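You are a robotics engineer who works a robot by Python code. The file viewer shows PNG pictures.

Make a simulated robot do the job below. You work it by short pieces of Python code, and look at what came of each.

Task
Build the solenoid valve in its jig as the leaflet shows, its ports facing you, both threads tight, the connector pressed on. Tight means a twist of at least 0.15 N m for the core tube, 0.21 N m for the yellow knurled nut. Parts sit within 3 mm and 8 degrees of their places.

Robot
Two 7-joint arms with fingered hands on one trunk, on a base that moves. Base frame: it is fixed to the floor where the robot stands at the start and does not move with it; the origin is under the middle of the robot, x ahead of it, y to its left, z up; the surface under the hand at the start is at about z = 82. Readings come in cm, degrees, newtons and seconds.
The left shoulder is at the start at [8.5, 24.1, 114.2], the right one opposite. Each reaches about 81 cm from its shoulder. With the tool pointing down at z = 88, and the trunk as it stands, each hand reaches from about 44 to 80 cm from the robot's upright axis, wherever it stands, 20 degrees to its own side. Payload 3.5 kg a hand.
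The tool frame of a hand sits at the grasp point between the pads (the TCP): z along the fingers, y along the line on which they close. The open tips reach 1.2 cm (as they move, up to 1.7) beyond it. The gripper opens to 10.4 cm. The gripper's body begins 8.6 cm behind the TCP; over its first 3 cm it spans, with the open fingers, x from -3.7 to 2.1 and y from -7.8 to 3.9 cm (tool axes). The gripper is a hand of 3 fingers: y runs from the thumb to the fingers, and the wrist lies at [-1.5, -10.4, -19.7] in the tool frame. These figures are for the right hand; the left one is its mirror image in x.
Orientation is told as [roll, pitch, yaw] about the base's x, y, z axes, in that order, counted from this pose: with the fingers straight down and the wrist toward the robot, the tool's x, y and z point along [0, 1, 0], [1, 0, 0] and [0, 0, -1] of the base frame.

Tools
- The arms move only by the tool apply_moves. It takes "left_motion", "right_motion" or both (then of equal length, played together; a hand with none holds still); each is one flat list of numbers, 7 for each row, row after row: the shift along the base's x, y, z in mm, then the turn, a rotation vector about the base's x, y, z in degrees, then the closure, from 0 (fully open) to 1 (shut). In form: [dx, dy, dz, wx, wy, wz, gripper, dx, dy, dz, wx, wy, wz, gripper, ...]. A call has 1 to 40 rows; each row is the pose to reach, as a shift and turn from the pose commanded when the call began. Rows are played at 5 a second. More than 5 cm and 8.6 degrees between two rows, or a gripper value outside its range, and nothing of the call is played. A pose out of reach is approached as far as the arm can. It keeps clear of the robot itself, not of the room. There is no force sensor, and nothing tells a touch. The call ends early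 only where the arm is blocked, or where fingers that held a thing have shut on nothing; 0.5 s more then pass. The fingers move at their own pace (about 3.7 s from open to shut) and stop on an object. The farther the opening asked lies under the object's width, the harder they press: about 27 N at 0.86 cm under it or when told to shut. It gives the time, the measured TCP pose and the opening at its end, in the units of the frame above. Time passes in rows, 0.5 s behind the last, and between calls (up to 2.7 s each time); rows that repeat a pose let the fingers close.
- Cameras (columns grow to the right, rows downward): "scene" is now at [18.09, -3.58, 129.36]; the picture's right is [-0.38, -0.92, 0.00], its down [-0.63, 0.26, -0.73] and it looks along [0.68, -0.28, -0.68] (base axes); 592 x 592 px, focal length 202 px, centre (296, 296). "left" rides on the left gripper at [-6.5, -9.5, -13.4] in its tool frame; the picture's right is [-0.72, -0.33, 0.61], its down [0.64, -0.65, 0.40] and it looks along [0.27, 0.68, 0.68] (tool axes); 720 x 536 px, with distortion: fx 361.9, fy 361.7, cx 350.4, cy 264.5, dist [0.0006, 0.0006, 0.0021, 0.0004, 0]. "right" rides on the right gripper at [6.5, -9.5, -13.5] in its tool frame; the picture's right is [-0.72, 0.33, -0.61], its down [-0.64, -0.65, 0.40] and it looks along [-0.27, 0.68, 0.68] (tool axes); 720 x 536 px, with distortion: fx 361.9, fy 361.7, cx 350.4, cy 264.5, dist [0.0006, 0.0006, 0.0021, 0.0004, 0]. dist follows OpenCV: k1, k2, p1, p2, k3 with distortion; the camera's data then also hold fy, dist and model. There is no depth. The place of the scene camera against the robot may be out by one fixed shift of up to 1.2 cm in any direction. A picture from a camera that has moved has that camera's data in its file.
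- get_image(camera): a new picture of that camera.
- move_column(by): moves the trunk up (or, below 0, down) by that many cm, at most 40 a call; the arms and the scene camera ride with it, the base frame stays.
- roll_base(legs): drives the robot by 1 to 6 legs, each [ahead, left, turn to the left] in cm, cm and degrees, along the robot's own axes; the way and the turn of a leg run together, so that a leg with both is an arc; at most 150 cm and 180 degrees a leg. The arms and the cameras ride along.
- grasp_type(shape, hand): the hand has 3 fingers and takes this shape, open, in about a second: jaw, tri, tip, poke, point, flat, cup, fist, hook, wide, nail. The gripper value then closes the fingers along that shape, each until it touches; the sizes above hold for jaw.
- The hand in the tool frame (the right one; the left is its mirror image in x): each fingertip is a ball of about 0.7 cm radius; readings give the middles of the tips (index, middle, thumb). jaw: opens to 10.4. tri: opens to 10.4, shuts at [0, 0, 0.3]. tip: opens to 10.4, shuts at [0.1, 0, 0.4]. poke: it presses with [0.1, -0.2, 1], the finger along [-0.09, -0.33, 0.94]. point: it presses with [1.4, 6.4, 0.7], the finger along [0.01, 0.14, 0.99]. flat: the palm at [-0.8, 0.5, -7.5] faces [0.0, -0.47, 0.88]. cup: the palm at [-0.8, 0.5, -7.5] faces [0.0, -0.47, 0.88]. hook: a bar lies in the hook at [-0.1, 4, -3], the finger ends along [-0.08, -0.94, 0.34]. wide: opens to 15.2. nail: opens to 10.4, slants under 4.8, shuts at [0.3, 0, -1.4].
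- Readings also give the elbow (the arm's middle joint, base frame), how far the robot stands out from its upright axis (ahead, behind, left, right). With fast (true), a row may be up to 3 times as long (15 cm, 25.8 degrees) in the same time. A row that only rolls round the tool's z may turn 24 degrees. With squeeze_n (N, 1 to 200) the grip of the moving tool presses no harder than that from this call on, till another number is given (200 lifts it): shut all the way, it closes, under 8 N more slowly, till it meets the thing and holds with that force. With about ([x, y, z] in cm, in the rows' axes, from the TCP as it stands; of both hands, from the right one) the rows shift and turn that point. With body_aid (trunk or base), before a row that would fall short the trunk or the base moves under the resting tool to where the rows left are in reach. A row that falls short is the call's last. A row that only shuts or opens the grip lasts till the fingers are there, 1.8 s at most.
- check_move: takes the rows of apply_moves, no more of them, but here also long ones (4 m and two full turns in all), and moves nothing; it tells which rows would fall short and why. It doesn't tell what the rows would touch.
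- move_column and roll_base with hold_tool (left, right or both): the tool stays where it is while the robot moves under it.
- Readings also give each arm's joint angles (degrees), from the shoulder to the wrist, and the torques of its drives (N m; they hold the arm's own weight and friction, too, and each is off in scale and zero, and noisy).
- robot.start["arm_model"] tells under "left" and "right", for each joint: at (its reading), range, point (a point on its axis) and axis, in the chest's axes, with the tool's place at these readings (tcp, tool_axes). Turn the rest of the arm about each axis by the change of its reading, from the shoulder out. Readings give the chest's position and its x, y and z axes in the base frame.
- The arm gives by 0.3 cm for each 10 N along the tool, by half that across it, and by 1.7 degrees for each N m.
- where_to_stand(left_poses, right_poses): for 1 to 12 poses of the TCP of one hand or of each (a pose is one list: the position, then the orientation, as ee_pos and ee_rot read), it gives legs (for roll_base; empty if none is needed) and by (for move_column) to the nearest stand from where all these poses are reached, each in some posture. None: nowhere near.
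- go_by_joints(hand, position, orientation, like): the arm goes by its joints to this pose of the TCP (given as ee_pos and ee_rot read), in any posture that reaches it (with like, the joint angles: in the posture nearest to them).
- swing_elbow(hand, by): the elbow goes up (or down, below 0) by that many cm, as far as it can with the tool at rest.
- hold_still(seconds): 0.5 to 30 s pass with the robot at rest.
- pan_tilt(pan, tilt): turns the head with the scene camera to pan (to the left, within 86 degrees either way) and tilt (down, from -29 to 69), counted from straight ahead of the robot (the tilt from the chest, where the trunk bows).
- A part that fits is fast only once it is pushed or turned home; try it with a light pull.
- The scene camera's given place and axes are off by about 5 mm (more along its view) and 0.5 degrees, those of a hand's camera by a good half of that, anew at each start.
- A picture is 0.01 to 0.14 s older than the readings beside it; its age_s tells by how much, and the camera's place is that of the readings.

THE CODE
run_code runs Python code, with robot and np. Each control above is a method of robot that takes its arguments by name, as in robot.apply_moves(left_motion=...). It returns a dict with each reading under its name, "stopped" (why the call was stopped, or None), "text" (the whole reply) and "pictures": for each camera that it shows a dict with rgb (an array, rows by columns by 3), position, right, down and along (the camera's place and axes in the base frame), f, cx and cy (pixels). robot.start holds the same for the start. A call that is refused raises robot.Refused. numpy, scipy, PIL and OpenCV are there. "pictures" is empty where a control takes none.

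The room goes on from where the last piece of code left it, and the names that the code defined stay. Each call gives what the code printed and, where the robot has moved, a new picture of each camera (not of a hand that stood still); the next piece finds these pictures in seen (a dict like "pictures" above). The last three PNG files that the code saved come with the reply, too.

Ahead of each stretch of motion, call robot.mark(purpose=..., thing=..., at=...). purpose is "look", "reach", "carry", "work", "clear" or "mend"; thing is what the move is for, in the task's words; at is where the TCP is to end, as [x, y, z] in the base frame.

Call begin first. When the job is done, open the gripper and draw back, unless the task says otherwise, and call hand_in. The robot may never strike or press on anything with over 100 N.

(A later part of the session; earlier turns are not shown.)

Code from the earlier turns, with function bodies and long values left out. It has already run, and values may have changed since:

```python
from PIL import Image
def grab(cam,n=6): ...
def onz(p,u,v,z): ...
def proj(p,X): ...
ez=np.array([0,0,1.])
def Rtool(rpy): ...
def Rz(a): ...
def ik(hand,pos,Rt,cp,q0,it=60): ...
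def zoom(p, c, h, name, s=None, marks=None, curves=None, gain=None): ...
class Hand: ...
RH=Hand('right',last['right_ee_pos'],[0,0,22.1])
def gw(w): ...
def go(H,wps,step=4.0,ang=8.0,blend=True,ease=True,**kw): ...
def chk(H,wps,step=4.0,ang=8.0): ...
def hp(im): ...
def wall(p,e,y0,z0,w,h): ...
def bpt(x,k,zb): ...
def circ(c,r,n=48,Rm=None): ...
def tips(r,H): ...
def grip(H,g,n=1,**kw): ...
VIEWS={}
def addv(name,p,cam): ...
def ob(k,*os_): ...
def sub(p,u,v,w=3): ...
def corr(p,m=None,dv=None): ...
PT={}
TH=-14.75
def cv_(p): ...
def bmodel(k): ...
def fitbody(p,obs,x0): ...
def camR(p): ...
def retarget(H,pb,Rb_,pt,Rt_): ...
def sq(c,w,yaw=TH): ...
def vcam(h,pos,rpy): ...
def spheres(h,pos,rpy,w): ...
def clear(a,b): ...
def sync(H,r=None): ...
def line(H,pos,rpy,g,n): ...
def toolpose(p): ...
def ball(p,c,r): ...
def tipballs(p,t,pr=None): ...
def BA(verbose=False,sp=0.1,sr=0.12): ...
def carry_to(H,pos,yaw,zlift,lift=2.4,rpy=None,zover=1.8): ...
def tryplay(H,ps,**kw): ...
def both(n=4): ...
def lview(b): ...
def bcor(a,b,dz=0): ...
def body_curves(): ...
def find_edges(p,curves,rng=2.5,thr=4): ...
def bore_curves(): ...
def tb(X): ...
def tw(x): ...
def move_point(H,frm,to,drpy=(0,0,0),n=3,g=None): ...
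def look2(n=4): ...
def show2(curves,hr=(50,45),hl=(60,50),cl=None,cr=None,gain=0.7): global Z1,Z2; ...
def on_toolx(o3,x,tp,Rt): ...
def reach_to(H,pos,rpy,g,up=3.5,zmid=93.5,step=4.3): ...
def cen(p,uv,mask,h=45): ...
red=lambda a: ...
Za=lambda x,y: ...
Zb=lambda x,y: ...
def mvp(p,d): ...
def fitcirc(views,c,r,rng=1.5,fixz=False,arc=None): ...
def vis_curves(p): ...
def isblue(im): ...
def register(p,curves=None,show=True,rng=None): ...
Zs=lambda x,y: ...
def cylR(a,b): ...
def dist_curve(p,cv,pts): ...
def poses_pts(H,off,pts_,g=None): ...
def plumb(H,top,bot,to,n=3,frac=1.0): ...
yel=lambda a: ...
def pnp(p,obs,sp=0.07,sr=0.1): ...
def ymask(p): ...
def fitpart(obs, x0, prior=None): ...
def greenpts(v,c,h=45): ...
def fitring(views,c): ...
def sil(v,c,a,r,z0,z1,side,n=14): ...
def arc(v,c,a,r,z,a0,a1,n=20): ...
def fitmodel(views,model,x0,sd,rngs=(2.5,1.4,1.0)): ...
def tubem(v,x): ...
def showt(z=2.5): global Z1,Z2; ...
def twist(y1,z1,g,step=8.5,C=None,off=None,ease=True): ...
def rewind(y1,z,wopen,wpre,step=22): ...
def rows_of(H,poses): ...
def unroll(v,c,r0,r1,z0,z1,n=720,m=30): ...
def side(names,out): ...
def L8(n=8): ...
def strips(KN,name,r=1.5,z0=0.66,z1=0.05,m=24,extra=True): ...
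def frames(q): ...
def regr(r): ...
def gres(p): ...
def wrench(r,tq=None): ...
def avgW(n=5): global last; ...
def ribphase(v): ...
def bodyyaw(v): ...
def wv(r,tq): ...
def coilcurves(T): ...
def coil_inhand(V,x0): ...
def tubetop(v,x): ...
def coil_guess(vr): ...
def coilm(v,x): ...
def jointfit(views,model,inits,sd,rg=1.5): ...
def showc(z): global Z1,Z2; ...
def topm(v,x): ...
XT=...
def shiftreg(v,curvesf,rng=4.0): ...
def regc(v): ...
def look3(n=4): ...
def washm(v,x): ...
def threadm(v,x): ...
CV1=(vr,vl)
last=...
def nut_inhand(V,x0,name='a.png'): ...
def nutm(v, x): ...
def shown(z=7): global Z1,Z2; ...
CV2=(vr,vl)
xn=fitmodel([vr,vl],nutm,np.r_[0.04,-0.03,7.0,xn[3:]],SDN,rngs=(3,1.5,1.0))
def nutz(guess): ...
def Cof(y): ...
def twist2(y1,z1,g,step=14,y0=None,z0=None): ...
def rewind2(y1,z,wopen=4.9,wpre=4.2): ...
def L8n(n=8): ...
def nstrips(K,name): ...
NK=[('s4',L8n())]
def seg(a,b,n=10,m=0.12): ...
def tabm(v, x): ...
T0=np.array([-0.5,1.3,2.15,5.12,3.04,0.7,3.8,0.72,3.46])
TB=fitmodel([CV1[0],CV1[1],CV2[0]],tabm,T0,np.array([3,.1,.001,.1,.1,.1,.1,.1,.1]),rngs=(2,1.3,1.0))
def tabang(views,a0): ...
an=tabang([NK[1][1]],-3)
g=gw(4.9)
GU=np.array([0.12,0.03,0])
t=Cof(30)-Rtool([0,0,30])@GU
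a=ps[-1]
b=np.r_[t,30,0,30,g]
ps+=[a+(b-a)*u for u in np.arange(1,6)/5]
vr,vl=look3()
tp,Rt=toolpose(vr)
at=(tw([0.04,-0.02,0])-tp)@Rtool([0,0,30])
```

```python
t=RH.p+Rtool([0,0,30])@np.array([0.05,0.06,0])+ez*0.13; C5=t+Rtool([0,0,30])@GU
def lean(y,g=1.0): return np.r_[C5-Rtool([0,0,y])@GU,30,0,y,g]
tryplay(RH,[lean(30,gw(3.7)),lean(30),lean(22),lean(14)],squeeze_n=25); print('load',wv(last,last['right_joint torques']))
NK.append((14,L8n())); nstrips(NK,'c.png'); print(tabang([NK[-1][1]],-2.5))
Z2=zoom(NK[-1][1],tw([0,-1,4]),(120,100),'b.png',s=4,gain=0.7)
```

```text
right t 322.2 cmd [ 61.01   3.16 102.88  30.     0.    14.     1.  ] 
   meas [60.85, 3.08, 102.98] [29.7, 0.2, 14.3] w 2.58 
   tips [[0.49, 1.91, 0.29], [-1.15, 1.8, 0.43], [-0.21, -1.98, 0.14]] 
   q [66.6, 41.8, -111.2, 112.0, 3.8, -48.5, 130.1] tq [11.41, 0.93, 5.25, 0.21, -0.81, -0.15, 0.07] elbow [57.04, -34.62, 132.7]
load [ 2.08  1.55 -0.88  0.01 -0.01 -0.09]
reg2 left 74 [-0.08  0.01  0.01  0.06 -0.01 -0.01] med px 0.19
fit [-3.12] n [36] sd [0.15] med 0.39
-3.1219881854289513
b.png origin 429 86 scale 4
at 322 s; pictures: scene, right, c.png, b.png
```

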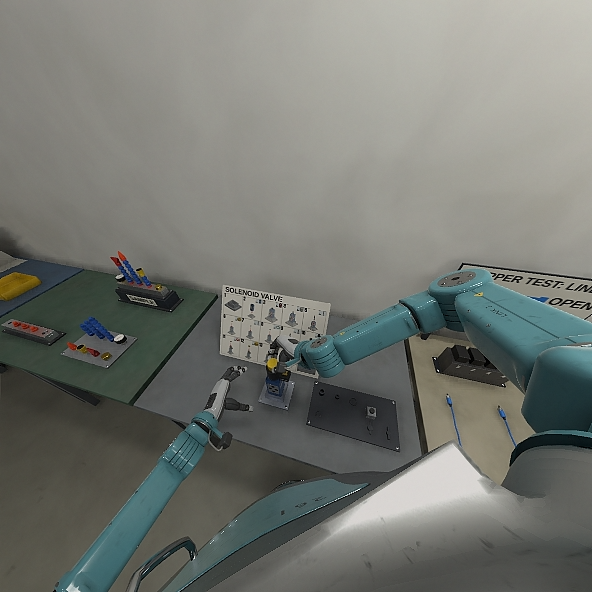

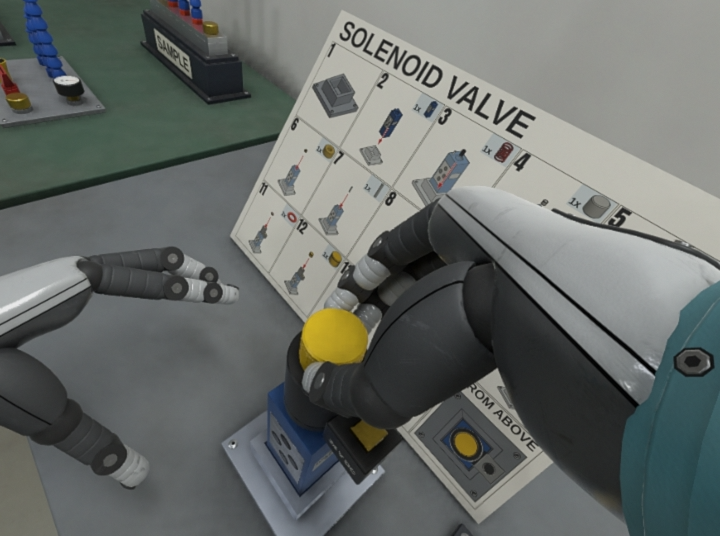

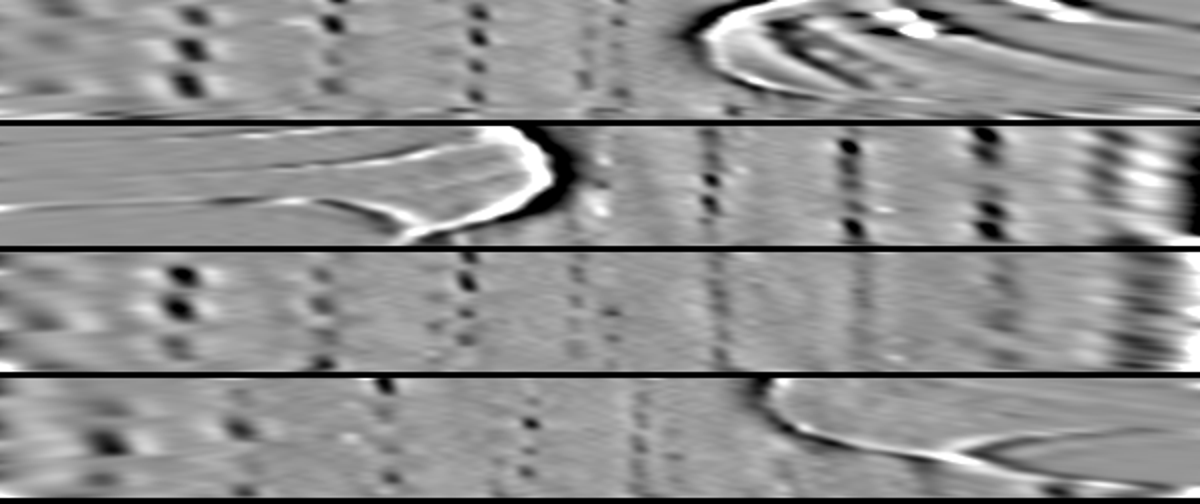

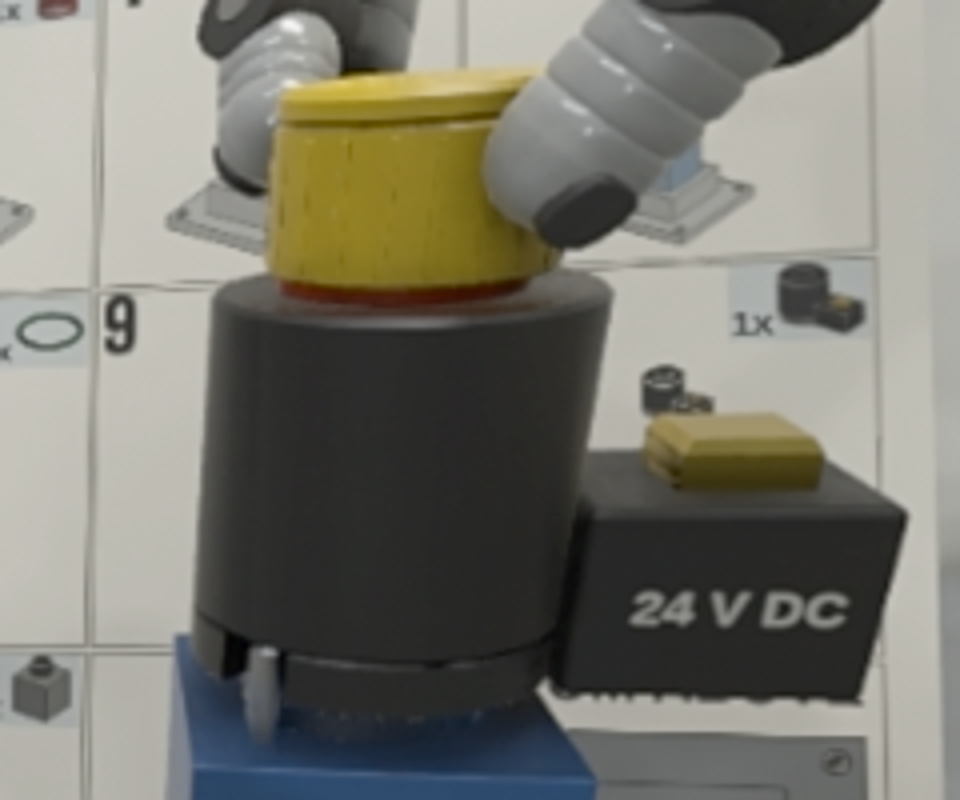

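```python
def tighten(ys):
    tryplay(RH,[lean(y) for y in ys]); print('load',wv(last,last['right_joint torques']))
    NK.append((ys[-1],L8n())); nstrips(NK[2:],'c.png'); print(tabang([NK[-1][1]],-3.5))
    zoom(NK[-1][1],tw([0,-1,4]),(120,100),'b.png',s=4,gain=0.7)
tighten([6,-2])
```

```text
right t 323.1 cmd [ 60.97   3.17 102.88  30.     0.    -2.     1.  ] 
   meas [60.84, 3.08, 103.0] [29.7, 0.2, -2.0] w 2.4 
   tips [[0.49, 1.91, 0.29], [-1.16, 1.84, 0.41], [-0.25, -1.99, 0.16]] 
   q [61.4, 37.3, -107.1, 114.3, 2.9, -68.1, 139.9] tq [10.48, 1.99, 4.76, 0.03, -0.64, -0.77, 0.12] elbow [56.72, -32.52, 130.1]
load [ 2.12 -1.1  -0.58 -0.02  0.   -0.27]
reg2 left 71 [-0.07  0.03 -0.    0.09 -0.03 -0.02] med px 0.19
fit [-4.37] n [46] sd [0.16] med 1.02
-4.366265703300046
b.png origin 429 86 scale 4
at 323 s; pictures: scene, right, c.png, b.png
```

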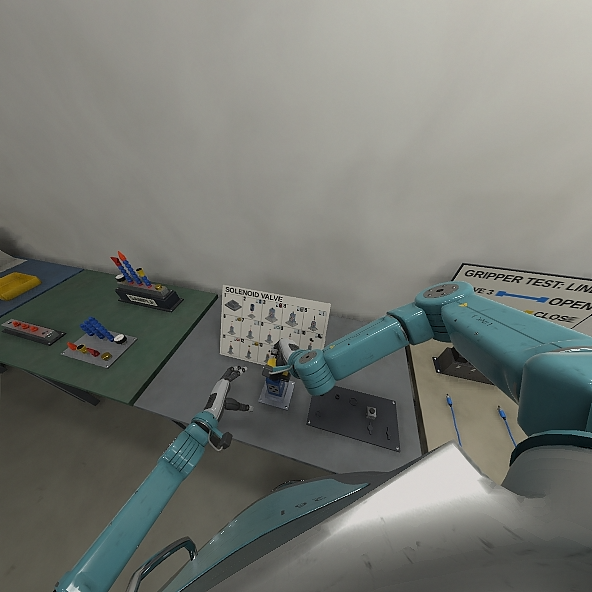

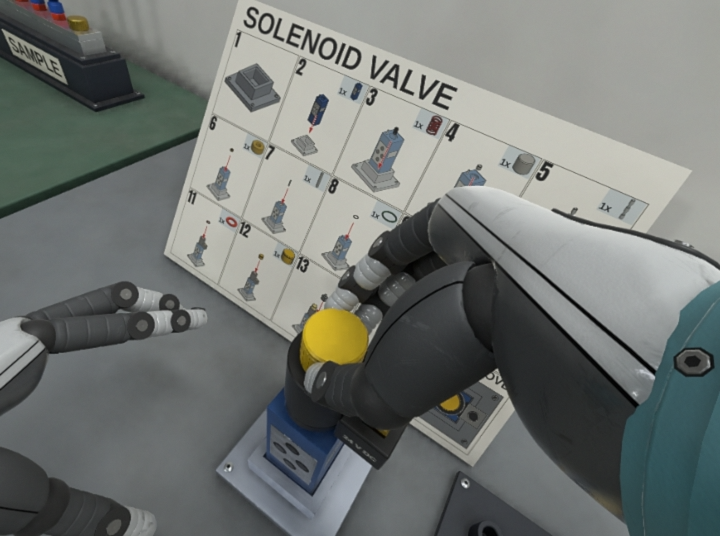

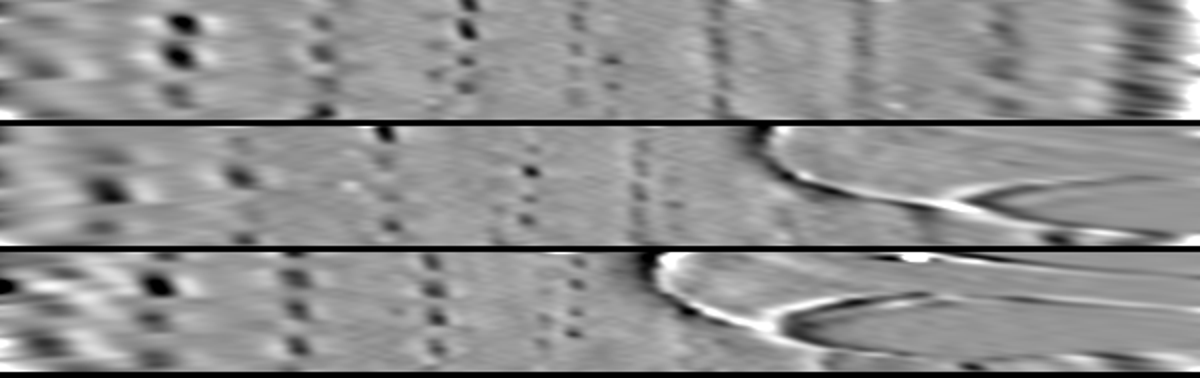

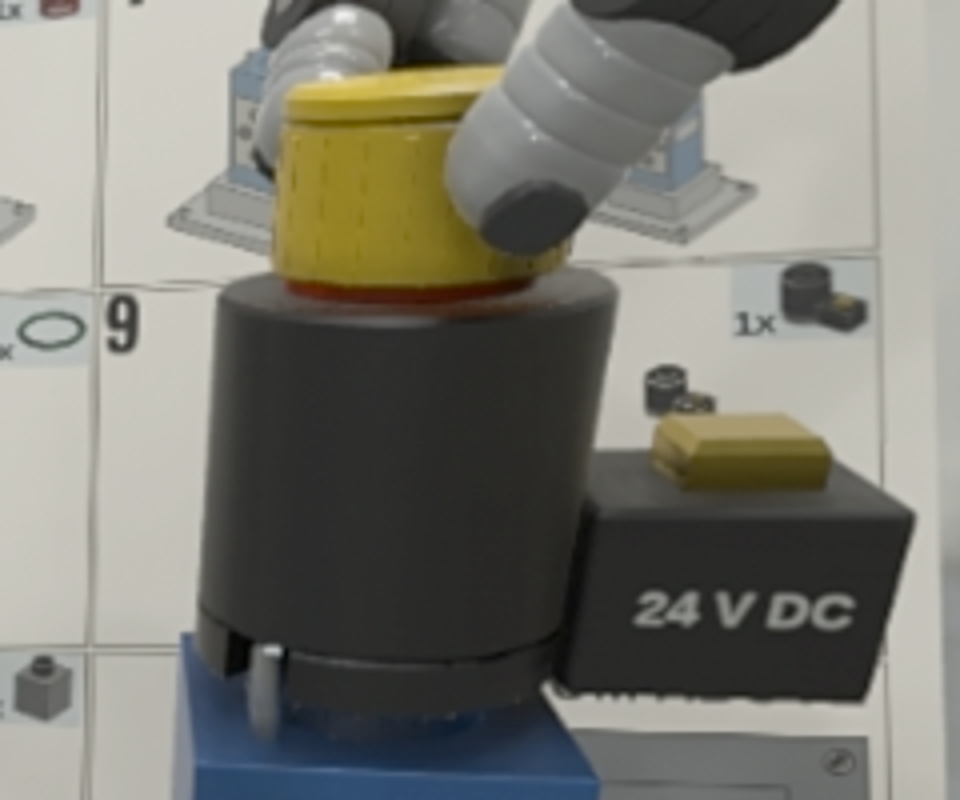

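```python
tighten([-9.5,-17])
last=robot.hold_still(seconds=0.5); print('load',wv(last,last['right_joint torques']))
```

```text
right t 324.0 cmd [ 60.94   3.18 102.88  30.     0.   -17.     1.  ] 
   meas [60.97, 3.29, 102.89] [29.8, 0.4, -16.6] w 2.42 
   tips [[0.52, 1.79, 0.33], [-1.13, 1.86, 0.39], [-0.15, -1.96, 0.2]] 
   q [57.5, 31.4, -103.3, 113.1, 4.5, -83.8, 148.0] tq [9.78, 2.2, 4.51, 0.43, -0.53, -1.3, 0.22] elbow [55.96, -29.81, 128.15]
load [ 0.75 -3.65  1.23 -0.02 -0.01 -0.46]
reg2 left 71 [-0.06  0.05 -0.01  0.08 -0.03 -0.01] med px 0.16
fit [-4.59] n [43] sd [0.17] med 1.05
-4.590541870246624
b.png origin 430 86 scale 4
load [-0.03 -3.74  1.84  0.01 -0.05 -0.43]
at 324 s; pictures: scene, right, c.png, b.png
```

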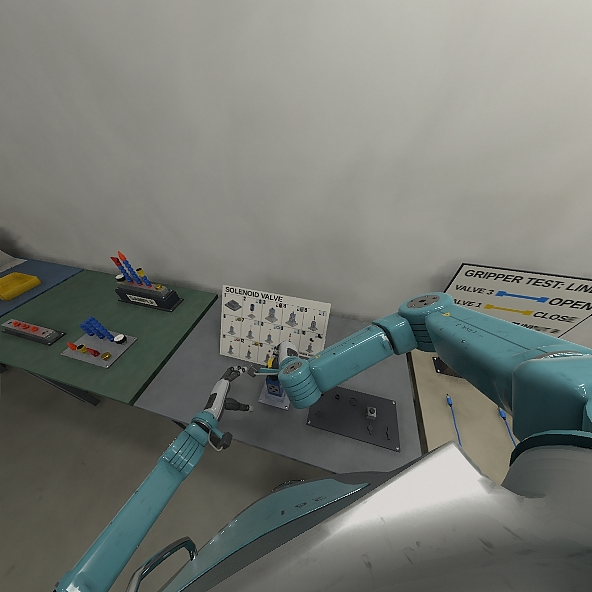

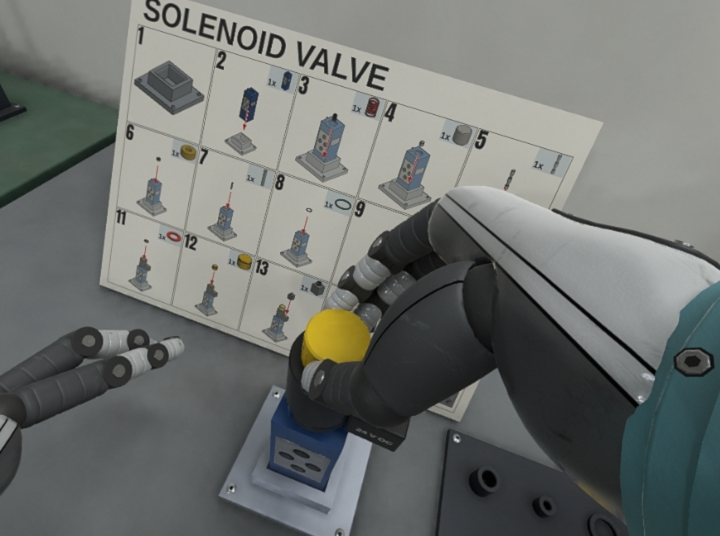

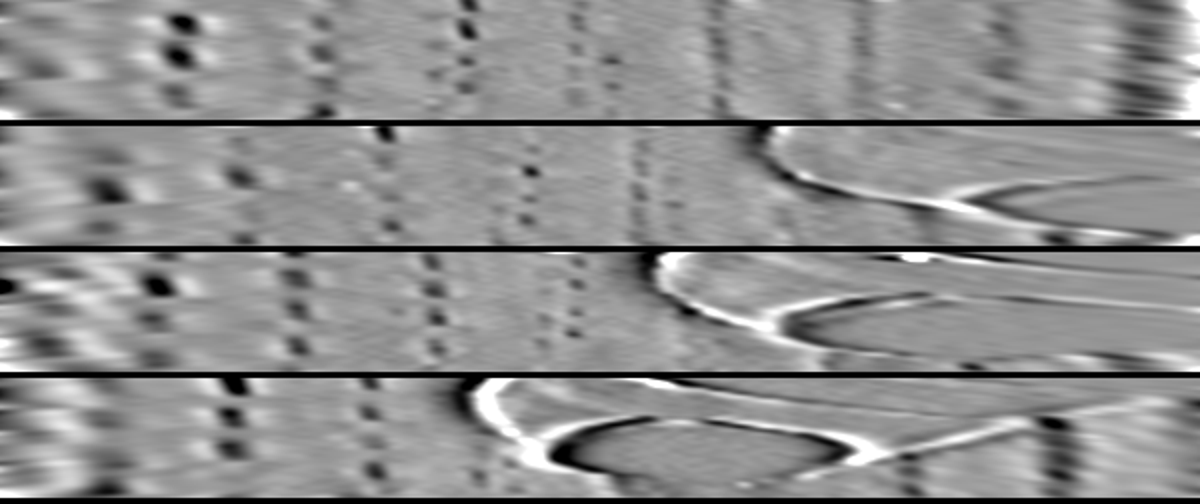

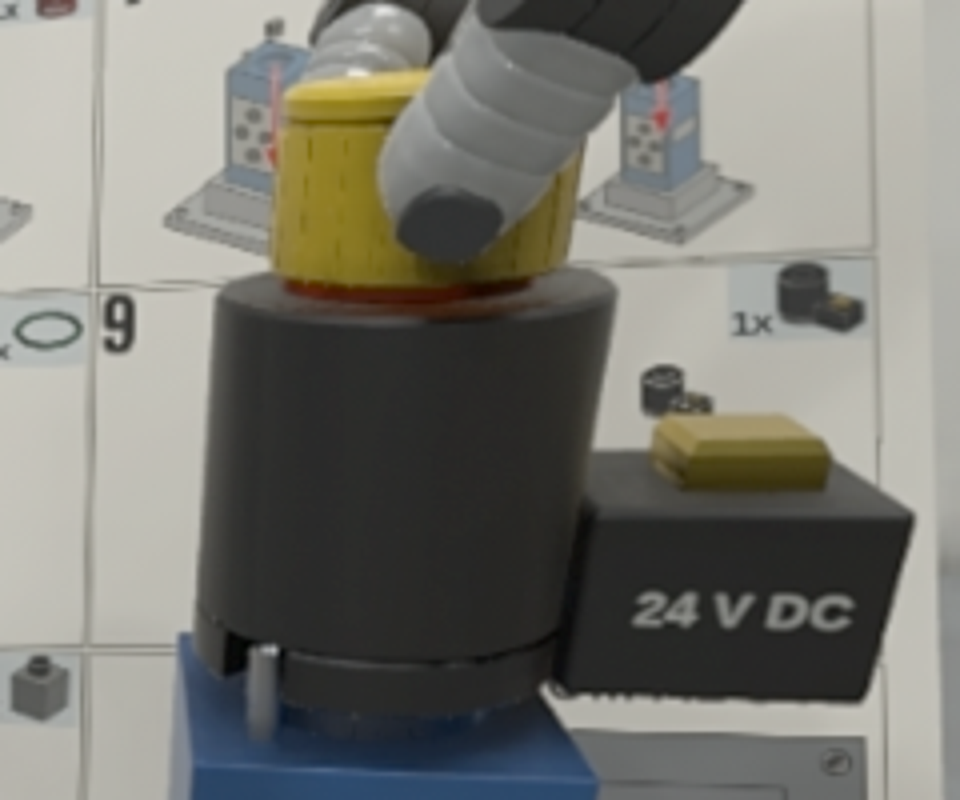

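```python
robot.mark(purpose='clear',thing='yellow knurled nut',at=[60,-3,105])
grip(RH,gw(4.7),1,quiet=True); print('free',wv(last,last['right_joint torques']))
NK.append(('rel',L8n())); nstrips(NK[2:],'c.png'); print(tabang([NK[-1][1]],-3.5)); bodyyaw(NK[-1][1])
zoom(CV1[1],tw([-1.38,1.38,1]),(22,22),'/tmp/t0.jpg',s=14,gain=0.5); zoom(NK[-1][1],tw([-1.38,1.38,1]),(22,22),'/tmp/t1.jpg',s=14,gain=0.5); side(['/tmp/t0.jpg','/tmp/t1.jpg'],'b.png')
ims=[]; CN=np.array(PT['conn top'])
ZZ={}
for k in ['V26','V28','V11','V14']:
    v=cv_(globals()[k]); ZZ[k]=zoom(v,CN-ez*1.9,(60,60),'/tmp/t%s.jpg'%k,s=6,gain=0.65)
W=Image.new('RGB',(1440,1440))
for i,k in enumerate(ZZ): W.paste(Image.open('/tmp/t%s.jpg'%k),(720*(i%2),720*(i//2)))
W.save('a.png')
```

```text
free [ 0.2   0.26 -0.06  0.01 -0.01  0.  ]
reg2 left 70 [-0.07 -0.01 -0.    0.11 -0.04 -0.04] med px 0.25
fit [-5.61] n [42] sd [0.18] med 1.08
-5.609027907438108
fit [ 0.06 -0.07 -0.04 -0.81] n [54] sd [0.02 0.01 0.01 0.12] med 0.46
/tmp/t0.jpg origin 474 230 scale 14
/tmp/t1.jpg origin 473 230 scale 14
/tmp/tV26.jpg origin 220 169 scale 6
/tmp/tV28.jpg origin 131 265 scale 6
/tmp/tV11.jpg origin 206 220 scale 6
/tmp/tV14.jpg origin 259 178 scale 6
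at 326 s; pictures: scene, right, c.png, b.png, a.png
```

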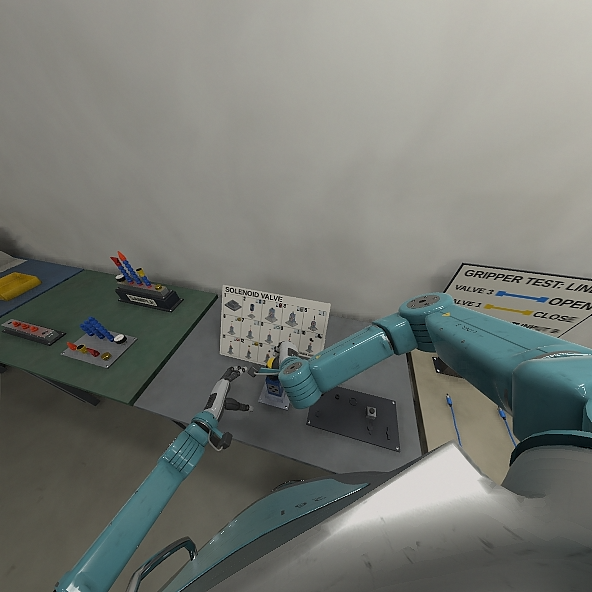

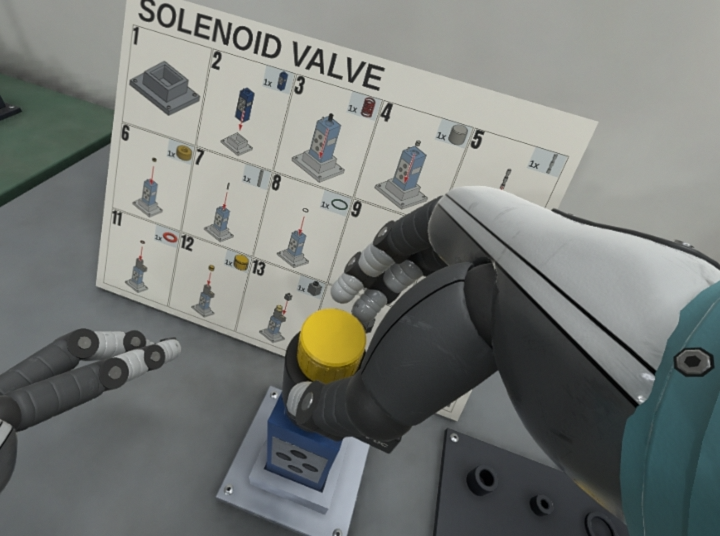

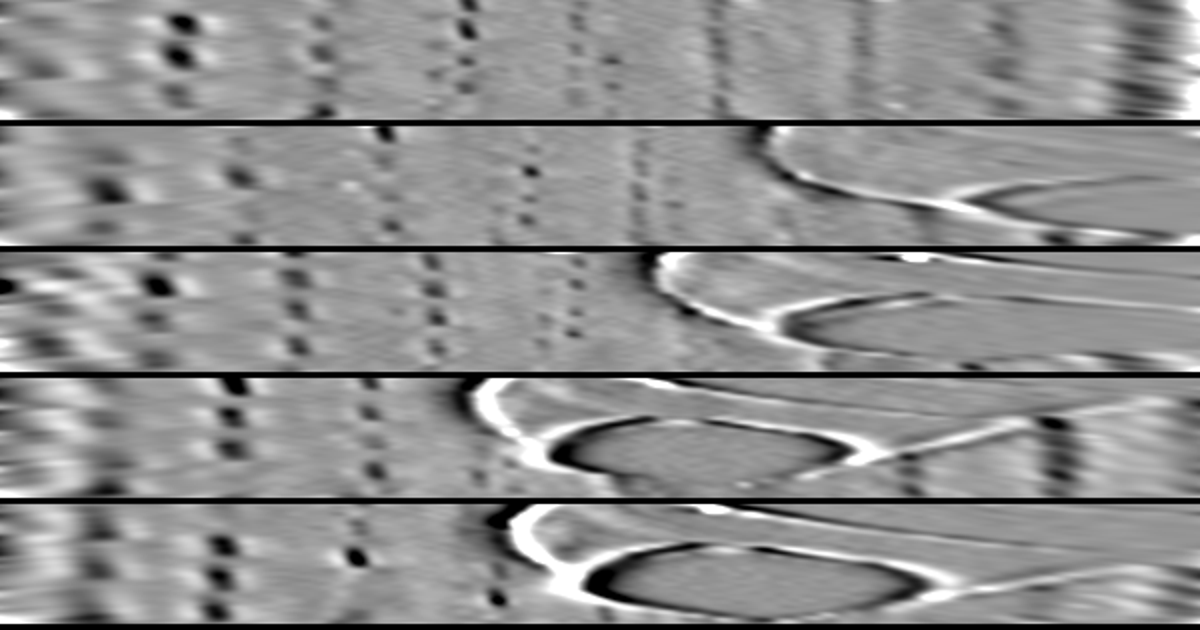

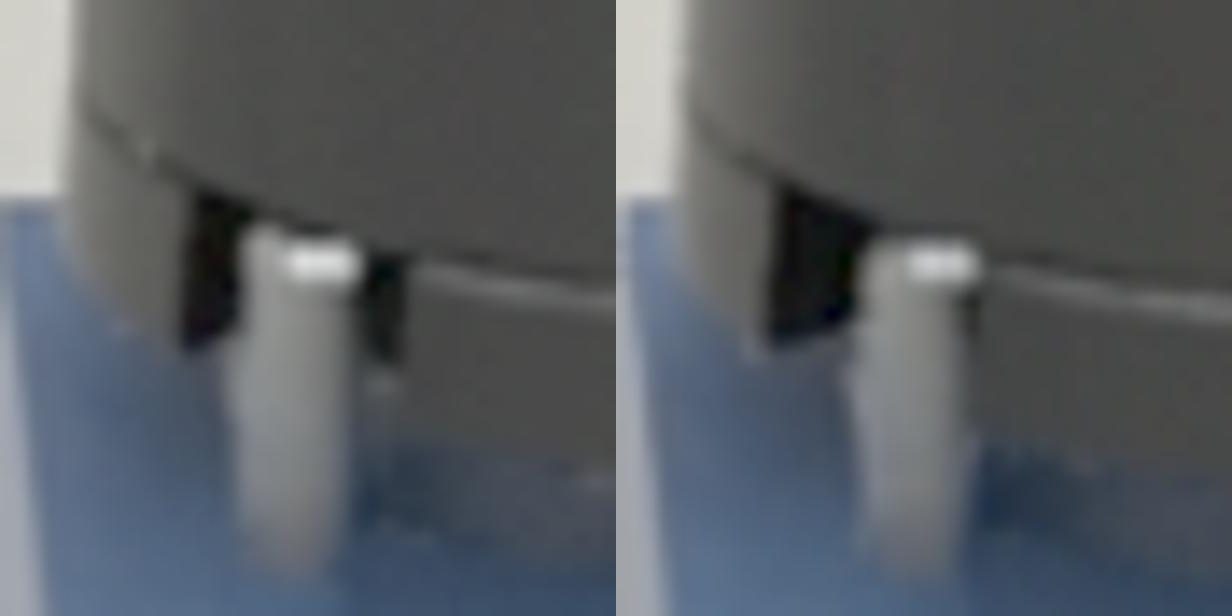

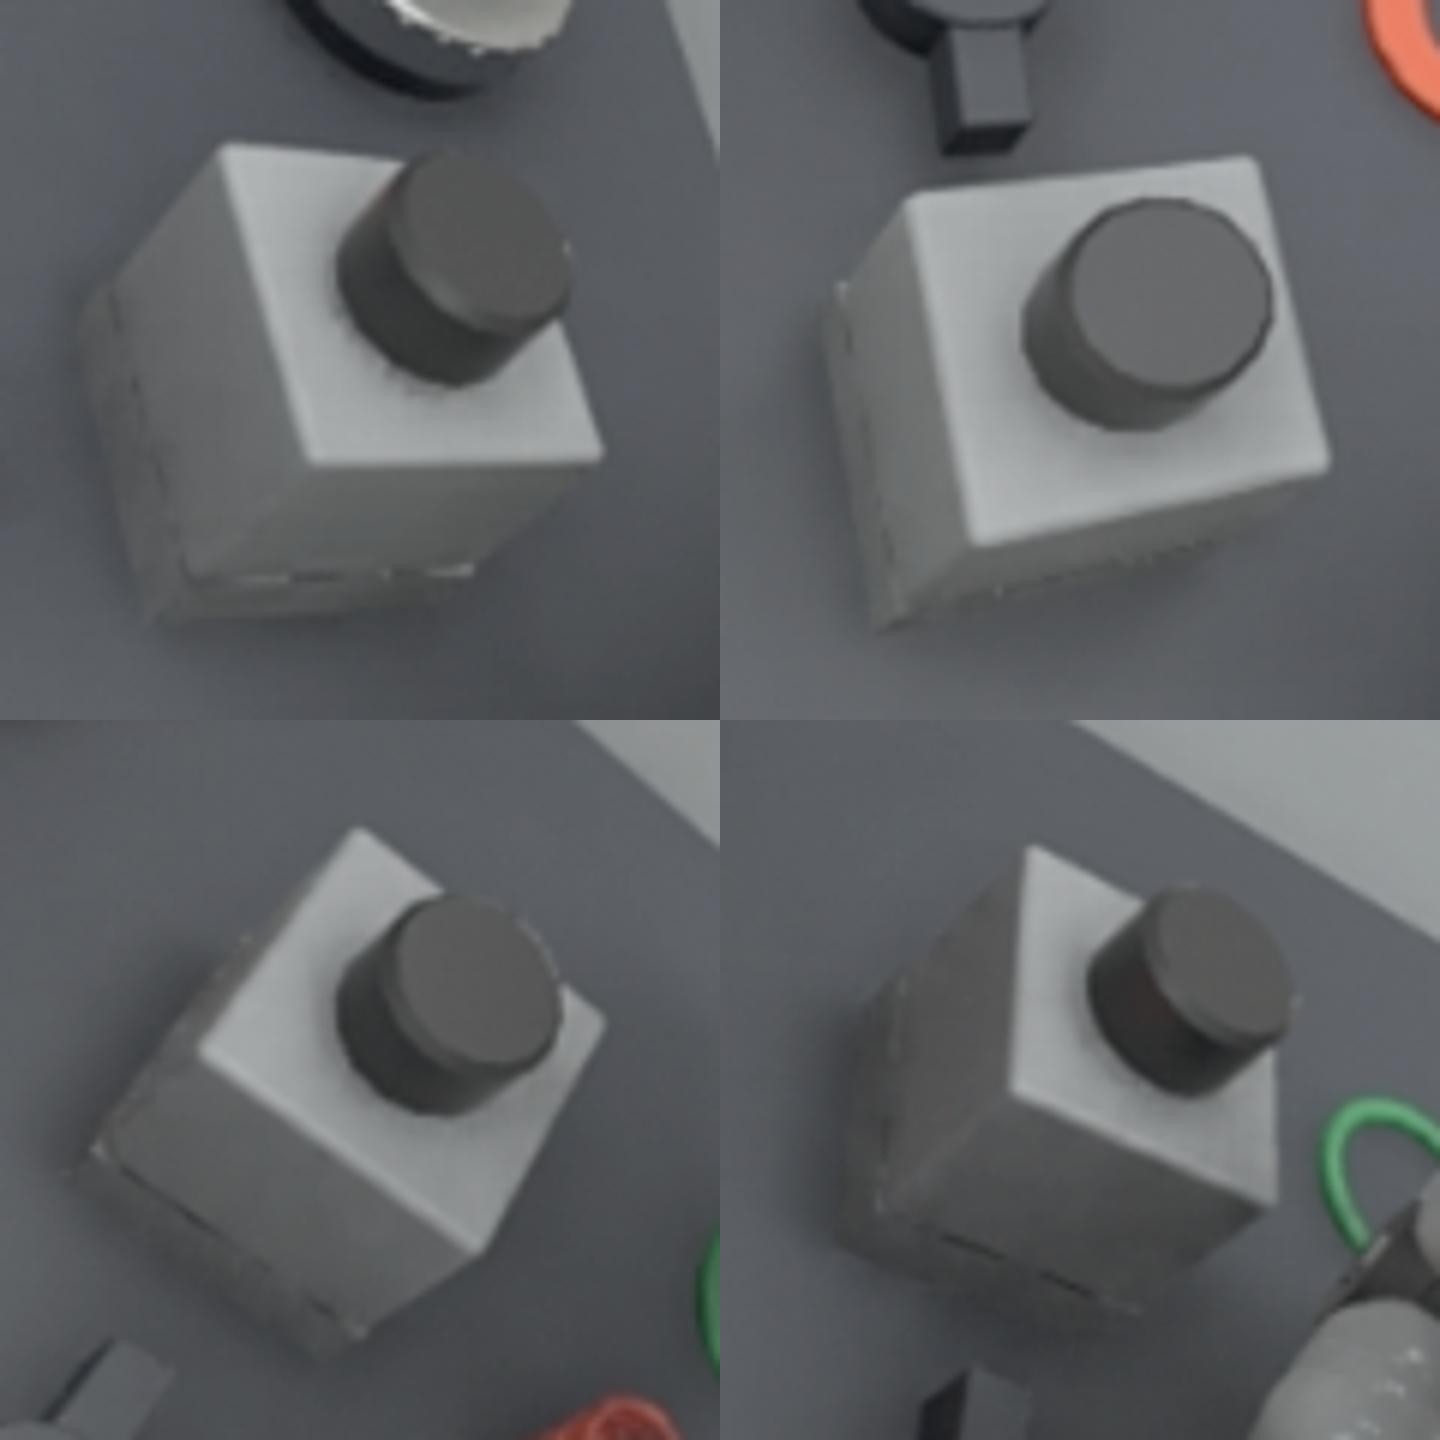

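```python
import inspect
print(RH.p,RH.rpy(),RH.g)
print(list(ZZ.keys()))
```

```text
[ 60.94   3.18 102.88] [ 30.   0. -17.] 0.5472061657032756
['V26', 'V28', 'V11', 'V14']
at 326 s; pictures: none, as the robot has not moved
```

```python
print(CN, [ (k,VIEWS[k]['cam']) for k in VIEWS][-60:])
ims=[]
good=[]
for k,v in VIEWS.items():
    try:
        vv=cv_(v) if v['cam']!='scene' else v
    except Exception as e:
        continue
    X=np.array(CN)-vv['position']; d=X@vv['along']
    if d<=0: continue
    uv=proj(vv,CN)[0]; H_,W_=np.asarray(vv['rgb']).shape[:2]
    if 10<uv[0]<W_-10 and 10<uv[1]<H_-10: good.append((round(float(vv['f']/d),1),k,v['cam'],uv.round(0)))
good.sort(reverse=True,key=lambda t:t[0]); print(good[:20])
s=grab('scene',4); Image.fromarray(s['rgb']).resize((1184,1184),Image.BICUBIC).save('a.png')
import glob; print(glob.glob('*.png'))
```

```text
[ 53.41 -28.54  86.4 ] [('Ascene', 'scene'), ('Bscene', 'scene'), ('Aleft', 'left'), ('Bleft', 'left'), ('Aright', 'right'), ('Bright', 'right'), ('V1', 'right'), ('V2', 'right'), ('V5', 'right'), ('V1s', 'scene'), ('V6', 'right'), ('V7', 'right'), ('V8', 'right'), ('V9', 'right'), ('V10', 'right'), ('L1', 'left'), ('V11', 'right'), ('V12', 'right'), ('V13', 'right'), ('V14', 'right'), ('V15', 'right'), ('V17', 'right'), ('V19', 'right'), ('V23', 'right'), ('V26', 'right'), ('V27', 'right'), ('V28', 'right'), ('V29', 'right'), ('V30', 'right'), ('V31', 'right'), ('V32', 'right'), ('V33', 'right'), ('V34', 'right'), ('V35', 'right'), ('V36', 'right'), ('V37', 'right'), ('V38', 'right'), ('V39', 'right'), ('V40', 'right')]
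[(24.7, 'V12', 'right', array([331., 237.])), (24.7, 'V13', 'right', array([328., 234.])), (22.7, 'V29', 'right', array([202., 310.])), (22.6, 'V28', 'right', array([204., 312.])), (22.5, 'V26', 'right', array([301., 209.])), (22.4, 'V27', 'right', array([283., 223.])), (21.5, 'V11', 'right', array([285., 265.])), (21.3, 'V15', 'right', array([364., 203.])), (20.6, 'V30', 'right', array([186., 323.])), (20.4, 'V14', 'right', array([341., 219.])), (20.4, 'V36', 'right', array([466., 384.])), (19.4, 'V37', 'right', array([451., 381.])), (18.0, 'V10', 'right', array([255., 300.])), (8.7, 'Aright', 'right', array([171., 295.])), (4.9, 'Bscene', 'scene', array([429., 393.])), (4.9, 'V1s', 'scene', array([429., 393.])), (3.4, 'Ascene', 'scene', array([328., 305.]))]
['t.png', 'a.png', 'c.png', 'b.png']
at 326 s; pictures: a.png
```

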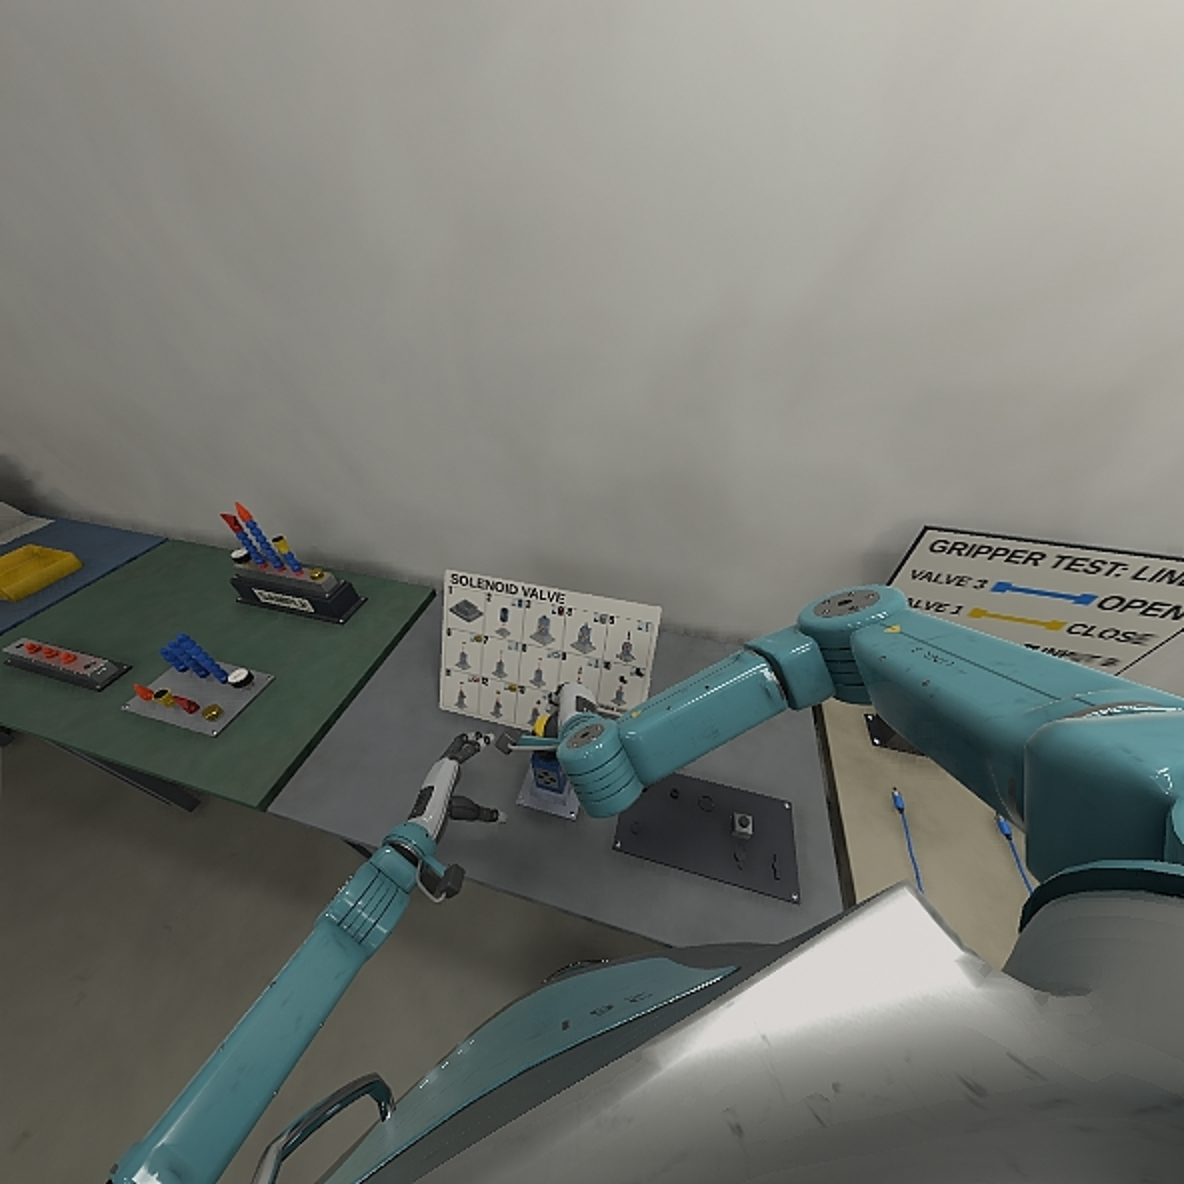

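```python
keys=['V12','V29','V26','V11','V36','V14']
tiles=[]
for k in keys:
    v=cv_(VIEWS[k]); zoom(v,np.array(CN)-[0,0,1.6],62,'t.png',s=4,gain=.7); tiles.append(np.asarray(Image.open('t.png')).copy())
Image.fromarray(np.vstack([np.hstack(tiles[:3]),np.hstack(tiles[3:])])).save('a.png')
import os; os.remove('t.png')
for k,pts in dict(V26=[(220,146),(310,465),(604,457)],V28=[(185,198),(535,156),(610,467),(254,546)],V11=[(359,106),(200,331),(479,534),(605,300)],V14=[(309,125),(291,370),(555,484)]).items():
    print(k,[onz(*ZZ[k](*q),85.5).round(2)[:2] for q in pts])
l=grab('left',4); Image.fromarray(l['rgb']).resize((1440,1072),Image.BICUBIC).save('b.png')
r=grab('right',4); Image.fromarray(r['rgb']).resize((1440,1072),Image.BICUBIC).save('c.png')
```

```text
t.png origin 248 192 scale 4
t.png origin 129 259 scale 4
t.png origin 221 164 scale 4
t.png origin 207 216 scale 4
t.png origin 379 328 scale 4
t.png origin 261 174 scale 4
V26 [array([ 52.31, -27.  ]), array([ 51.73, -29.59]), array([ 54.35, -30.11])]
V28 [array([ 51.94, -29.58]), array([ 52.47, -26.98]), array([ 55.06, -27.54]), array([ 54.52, -30.12])]
V11 [array([ 55.01, -27.5 ]), array([ 52.42, -26.95]), array([ 51.85, -29.52]), array([ 54.43, -30.07])]
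V14 [array([ 55.  , -27.53]), array([ 52.41, -26.96]), array([ 51.9 , -29.55])]
at 326 s; pictures: a.png, b.png, c.png
```

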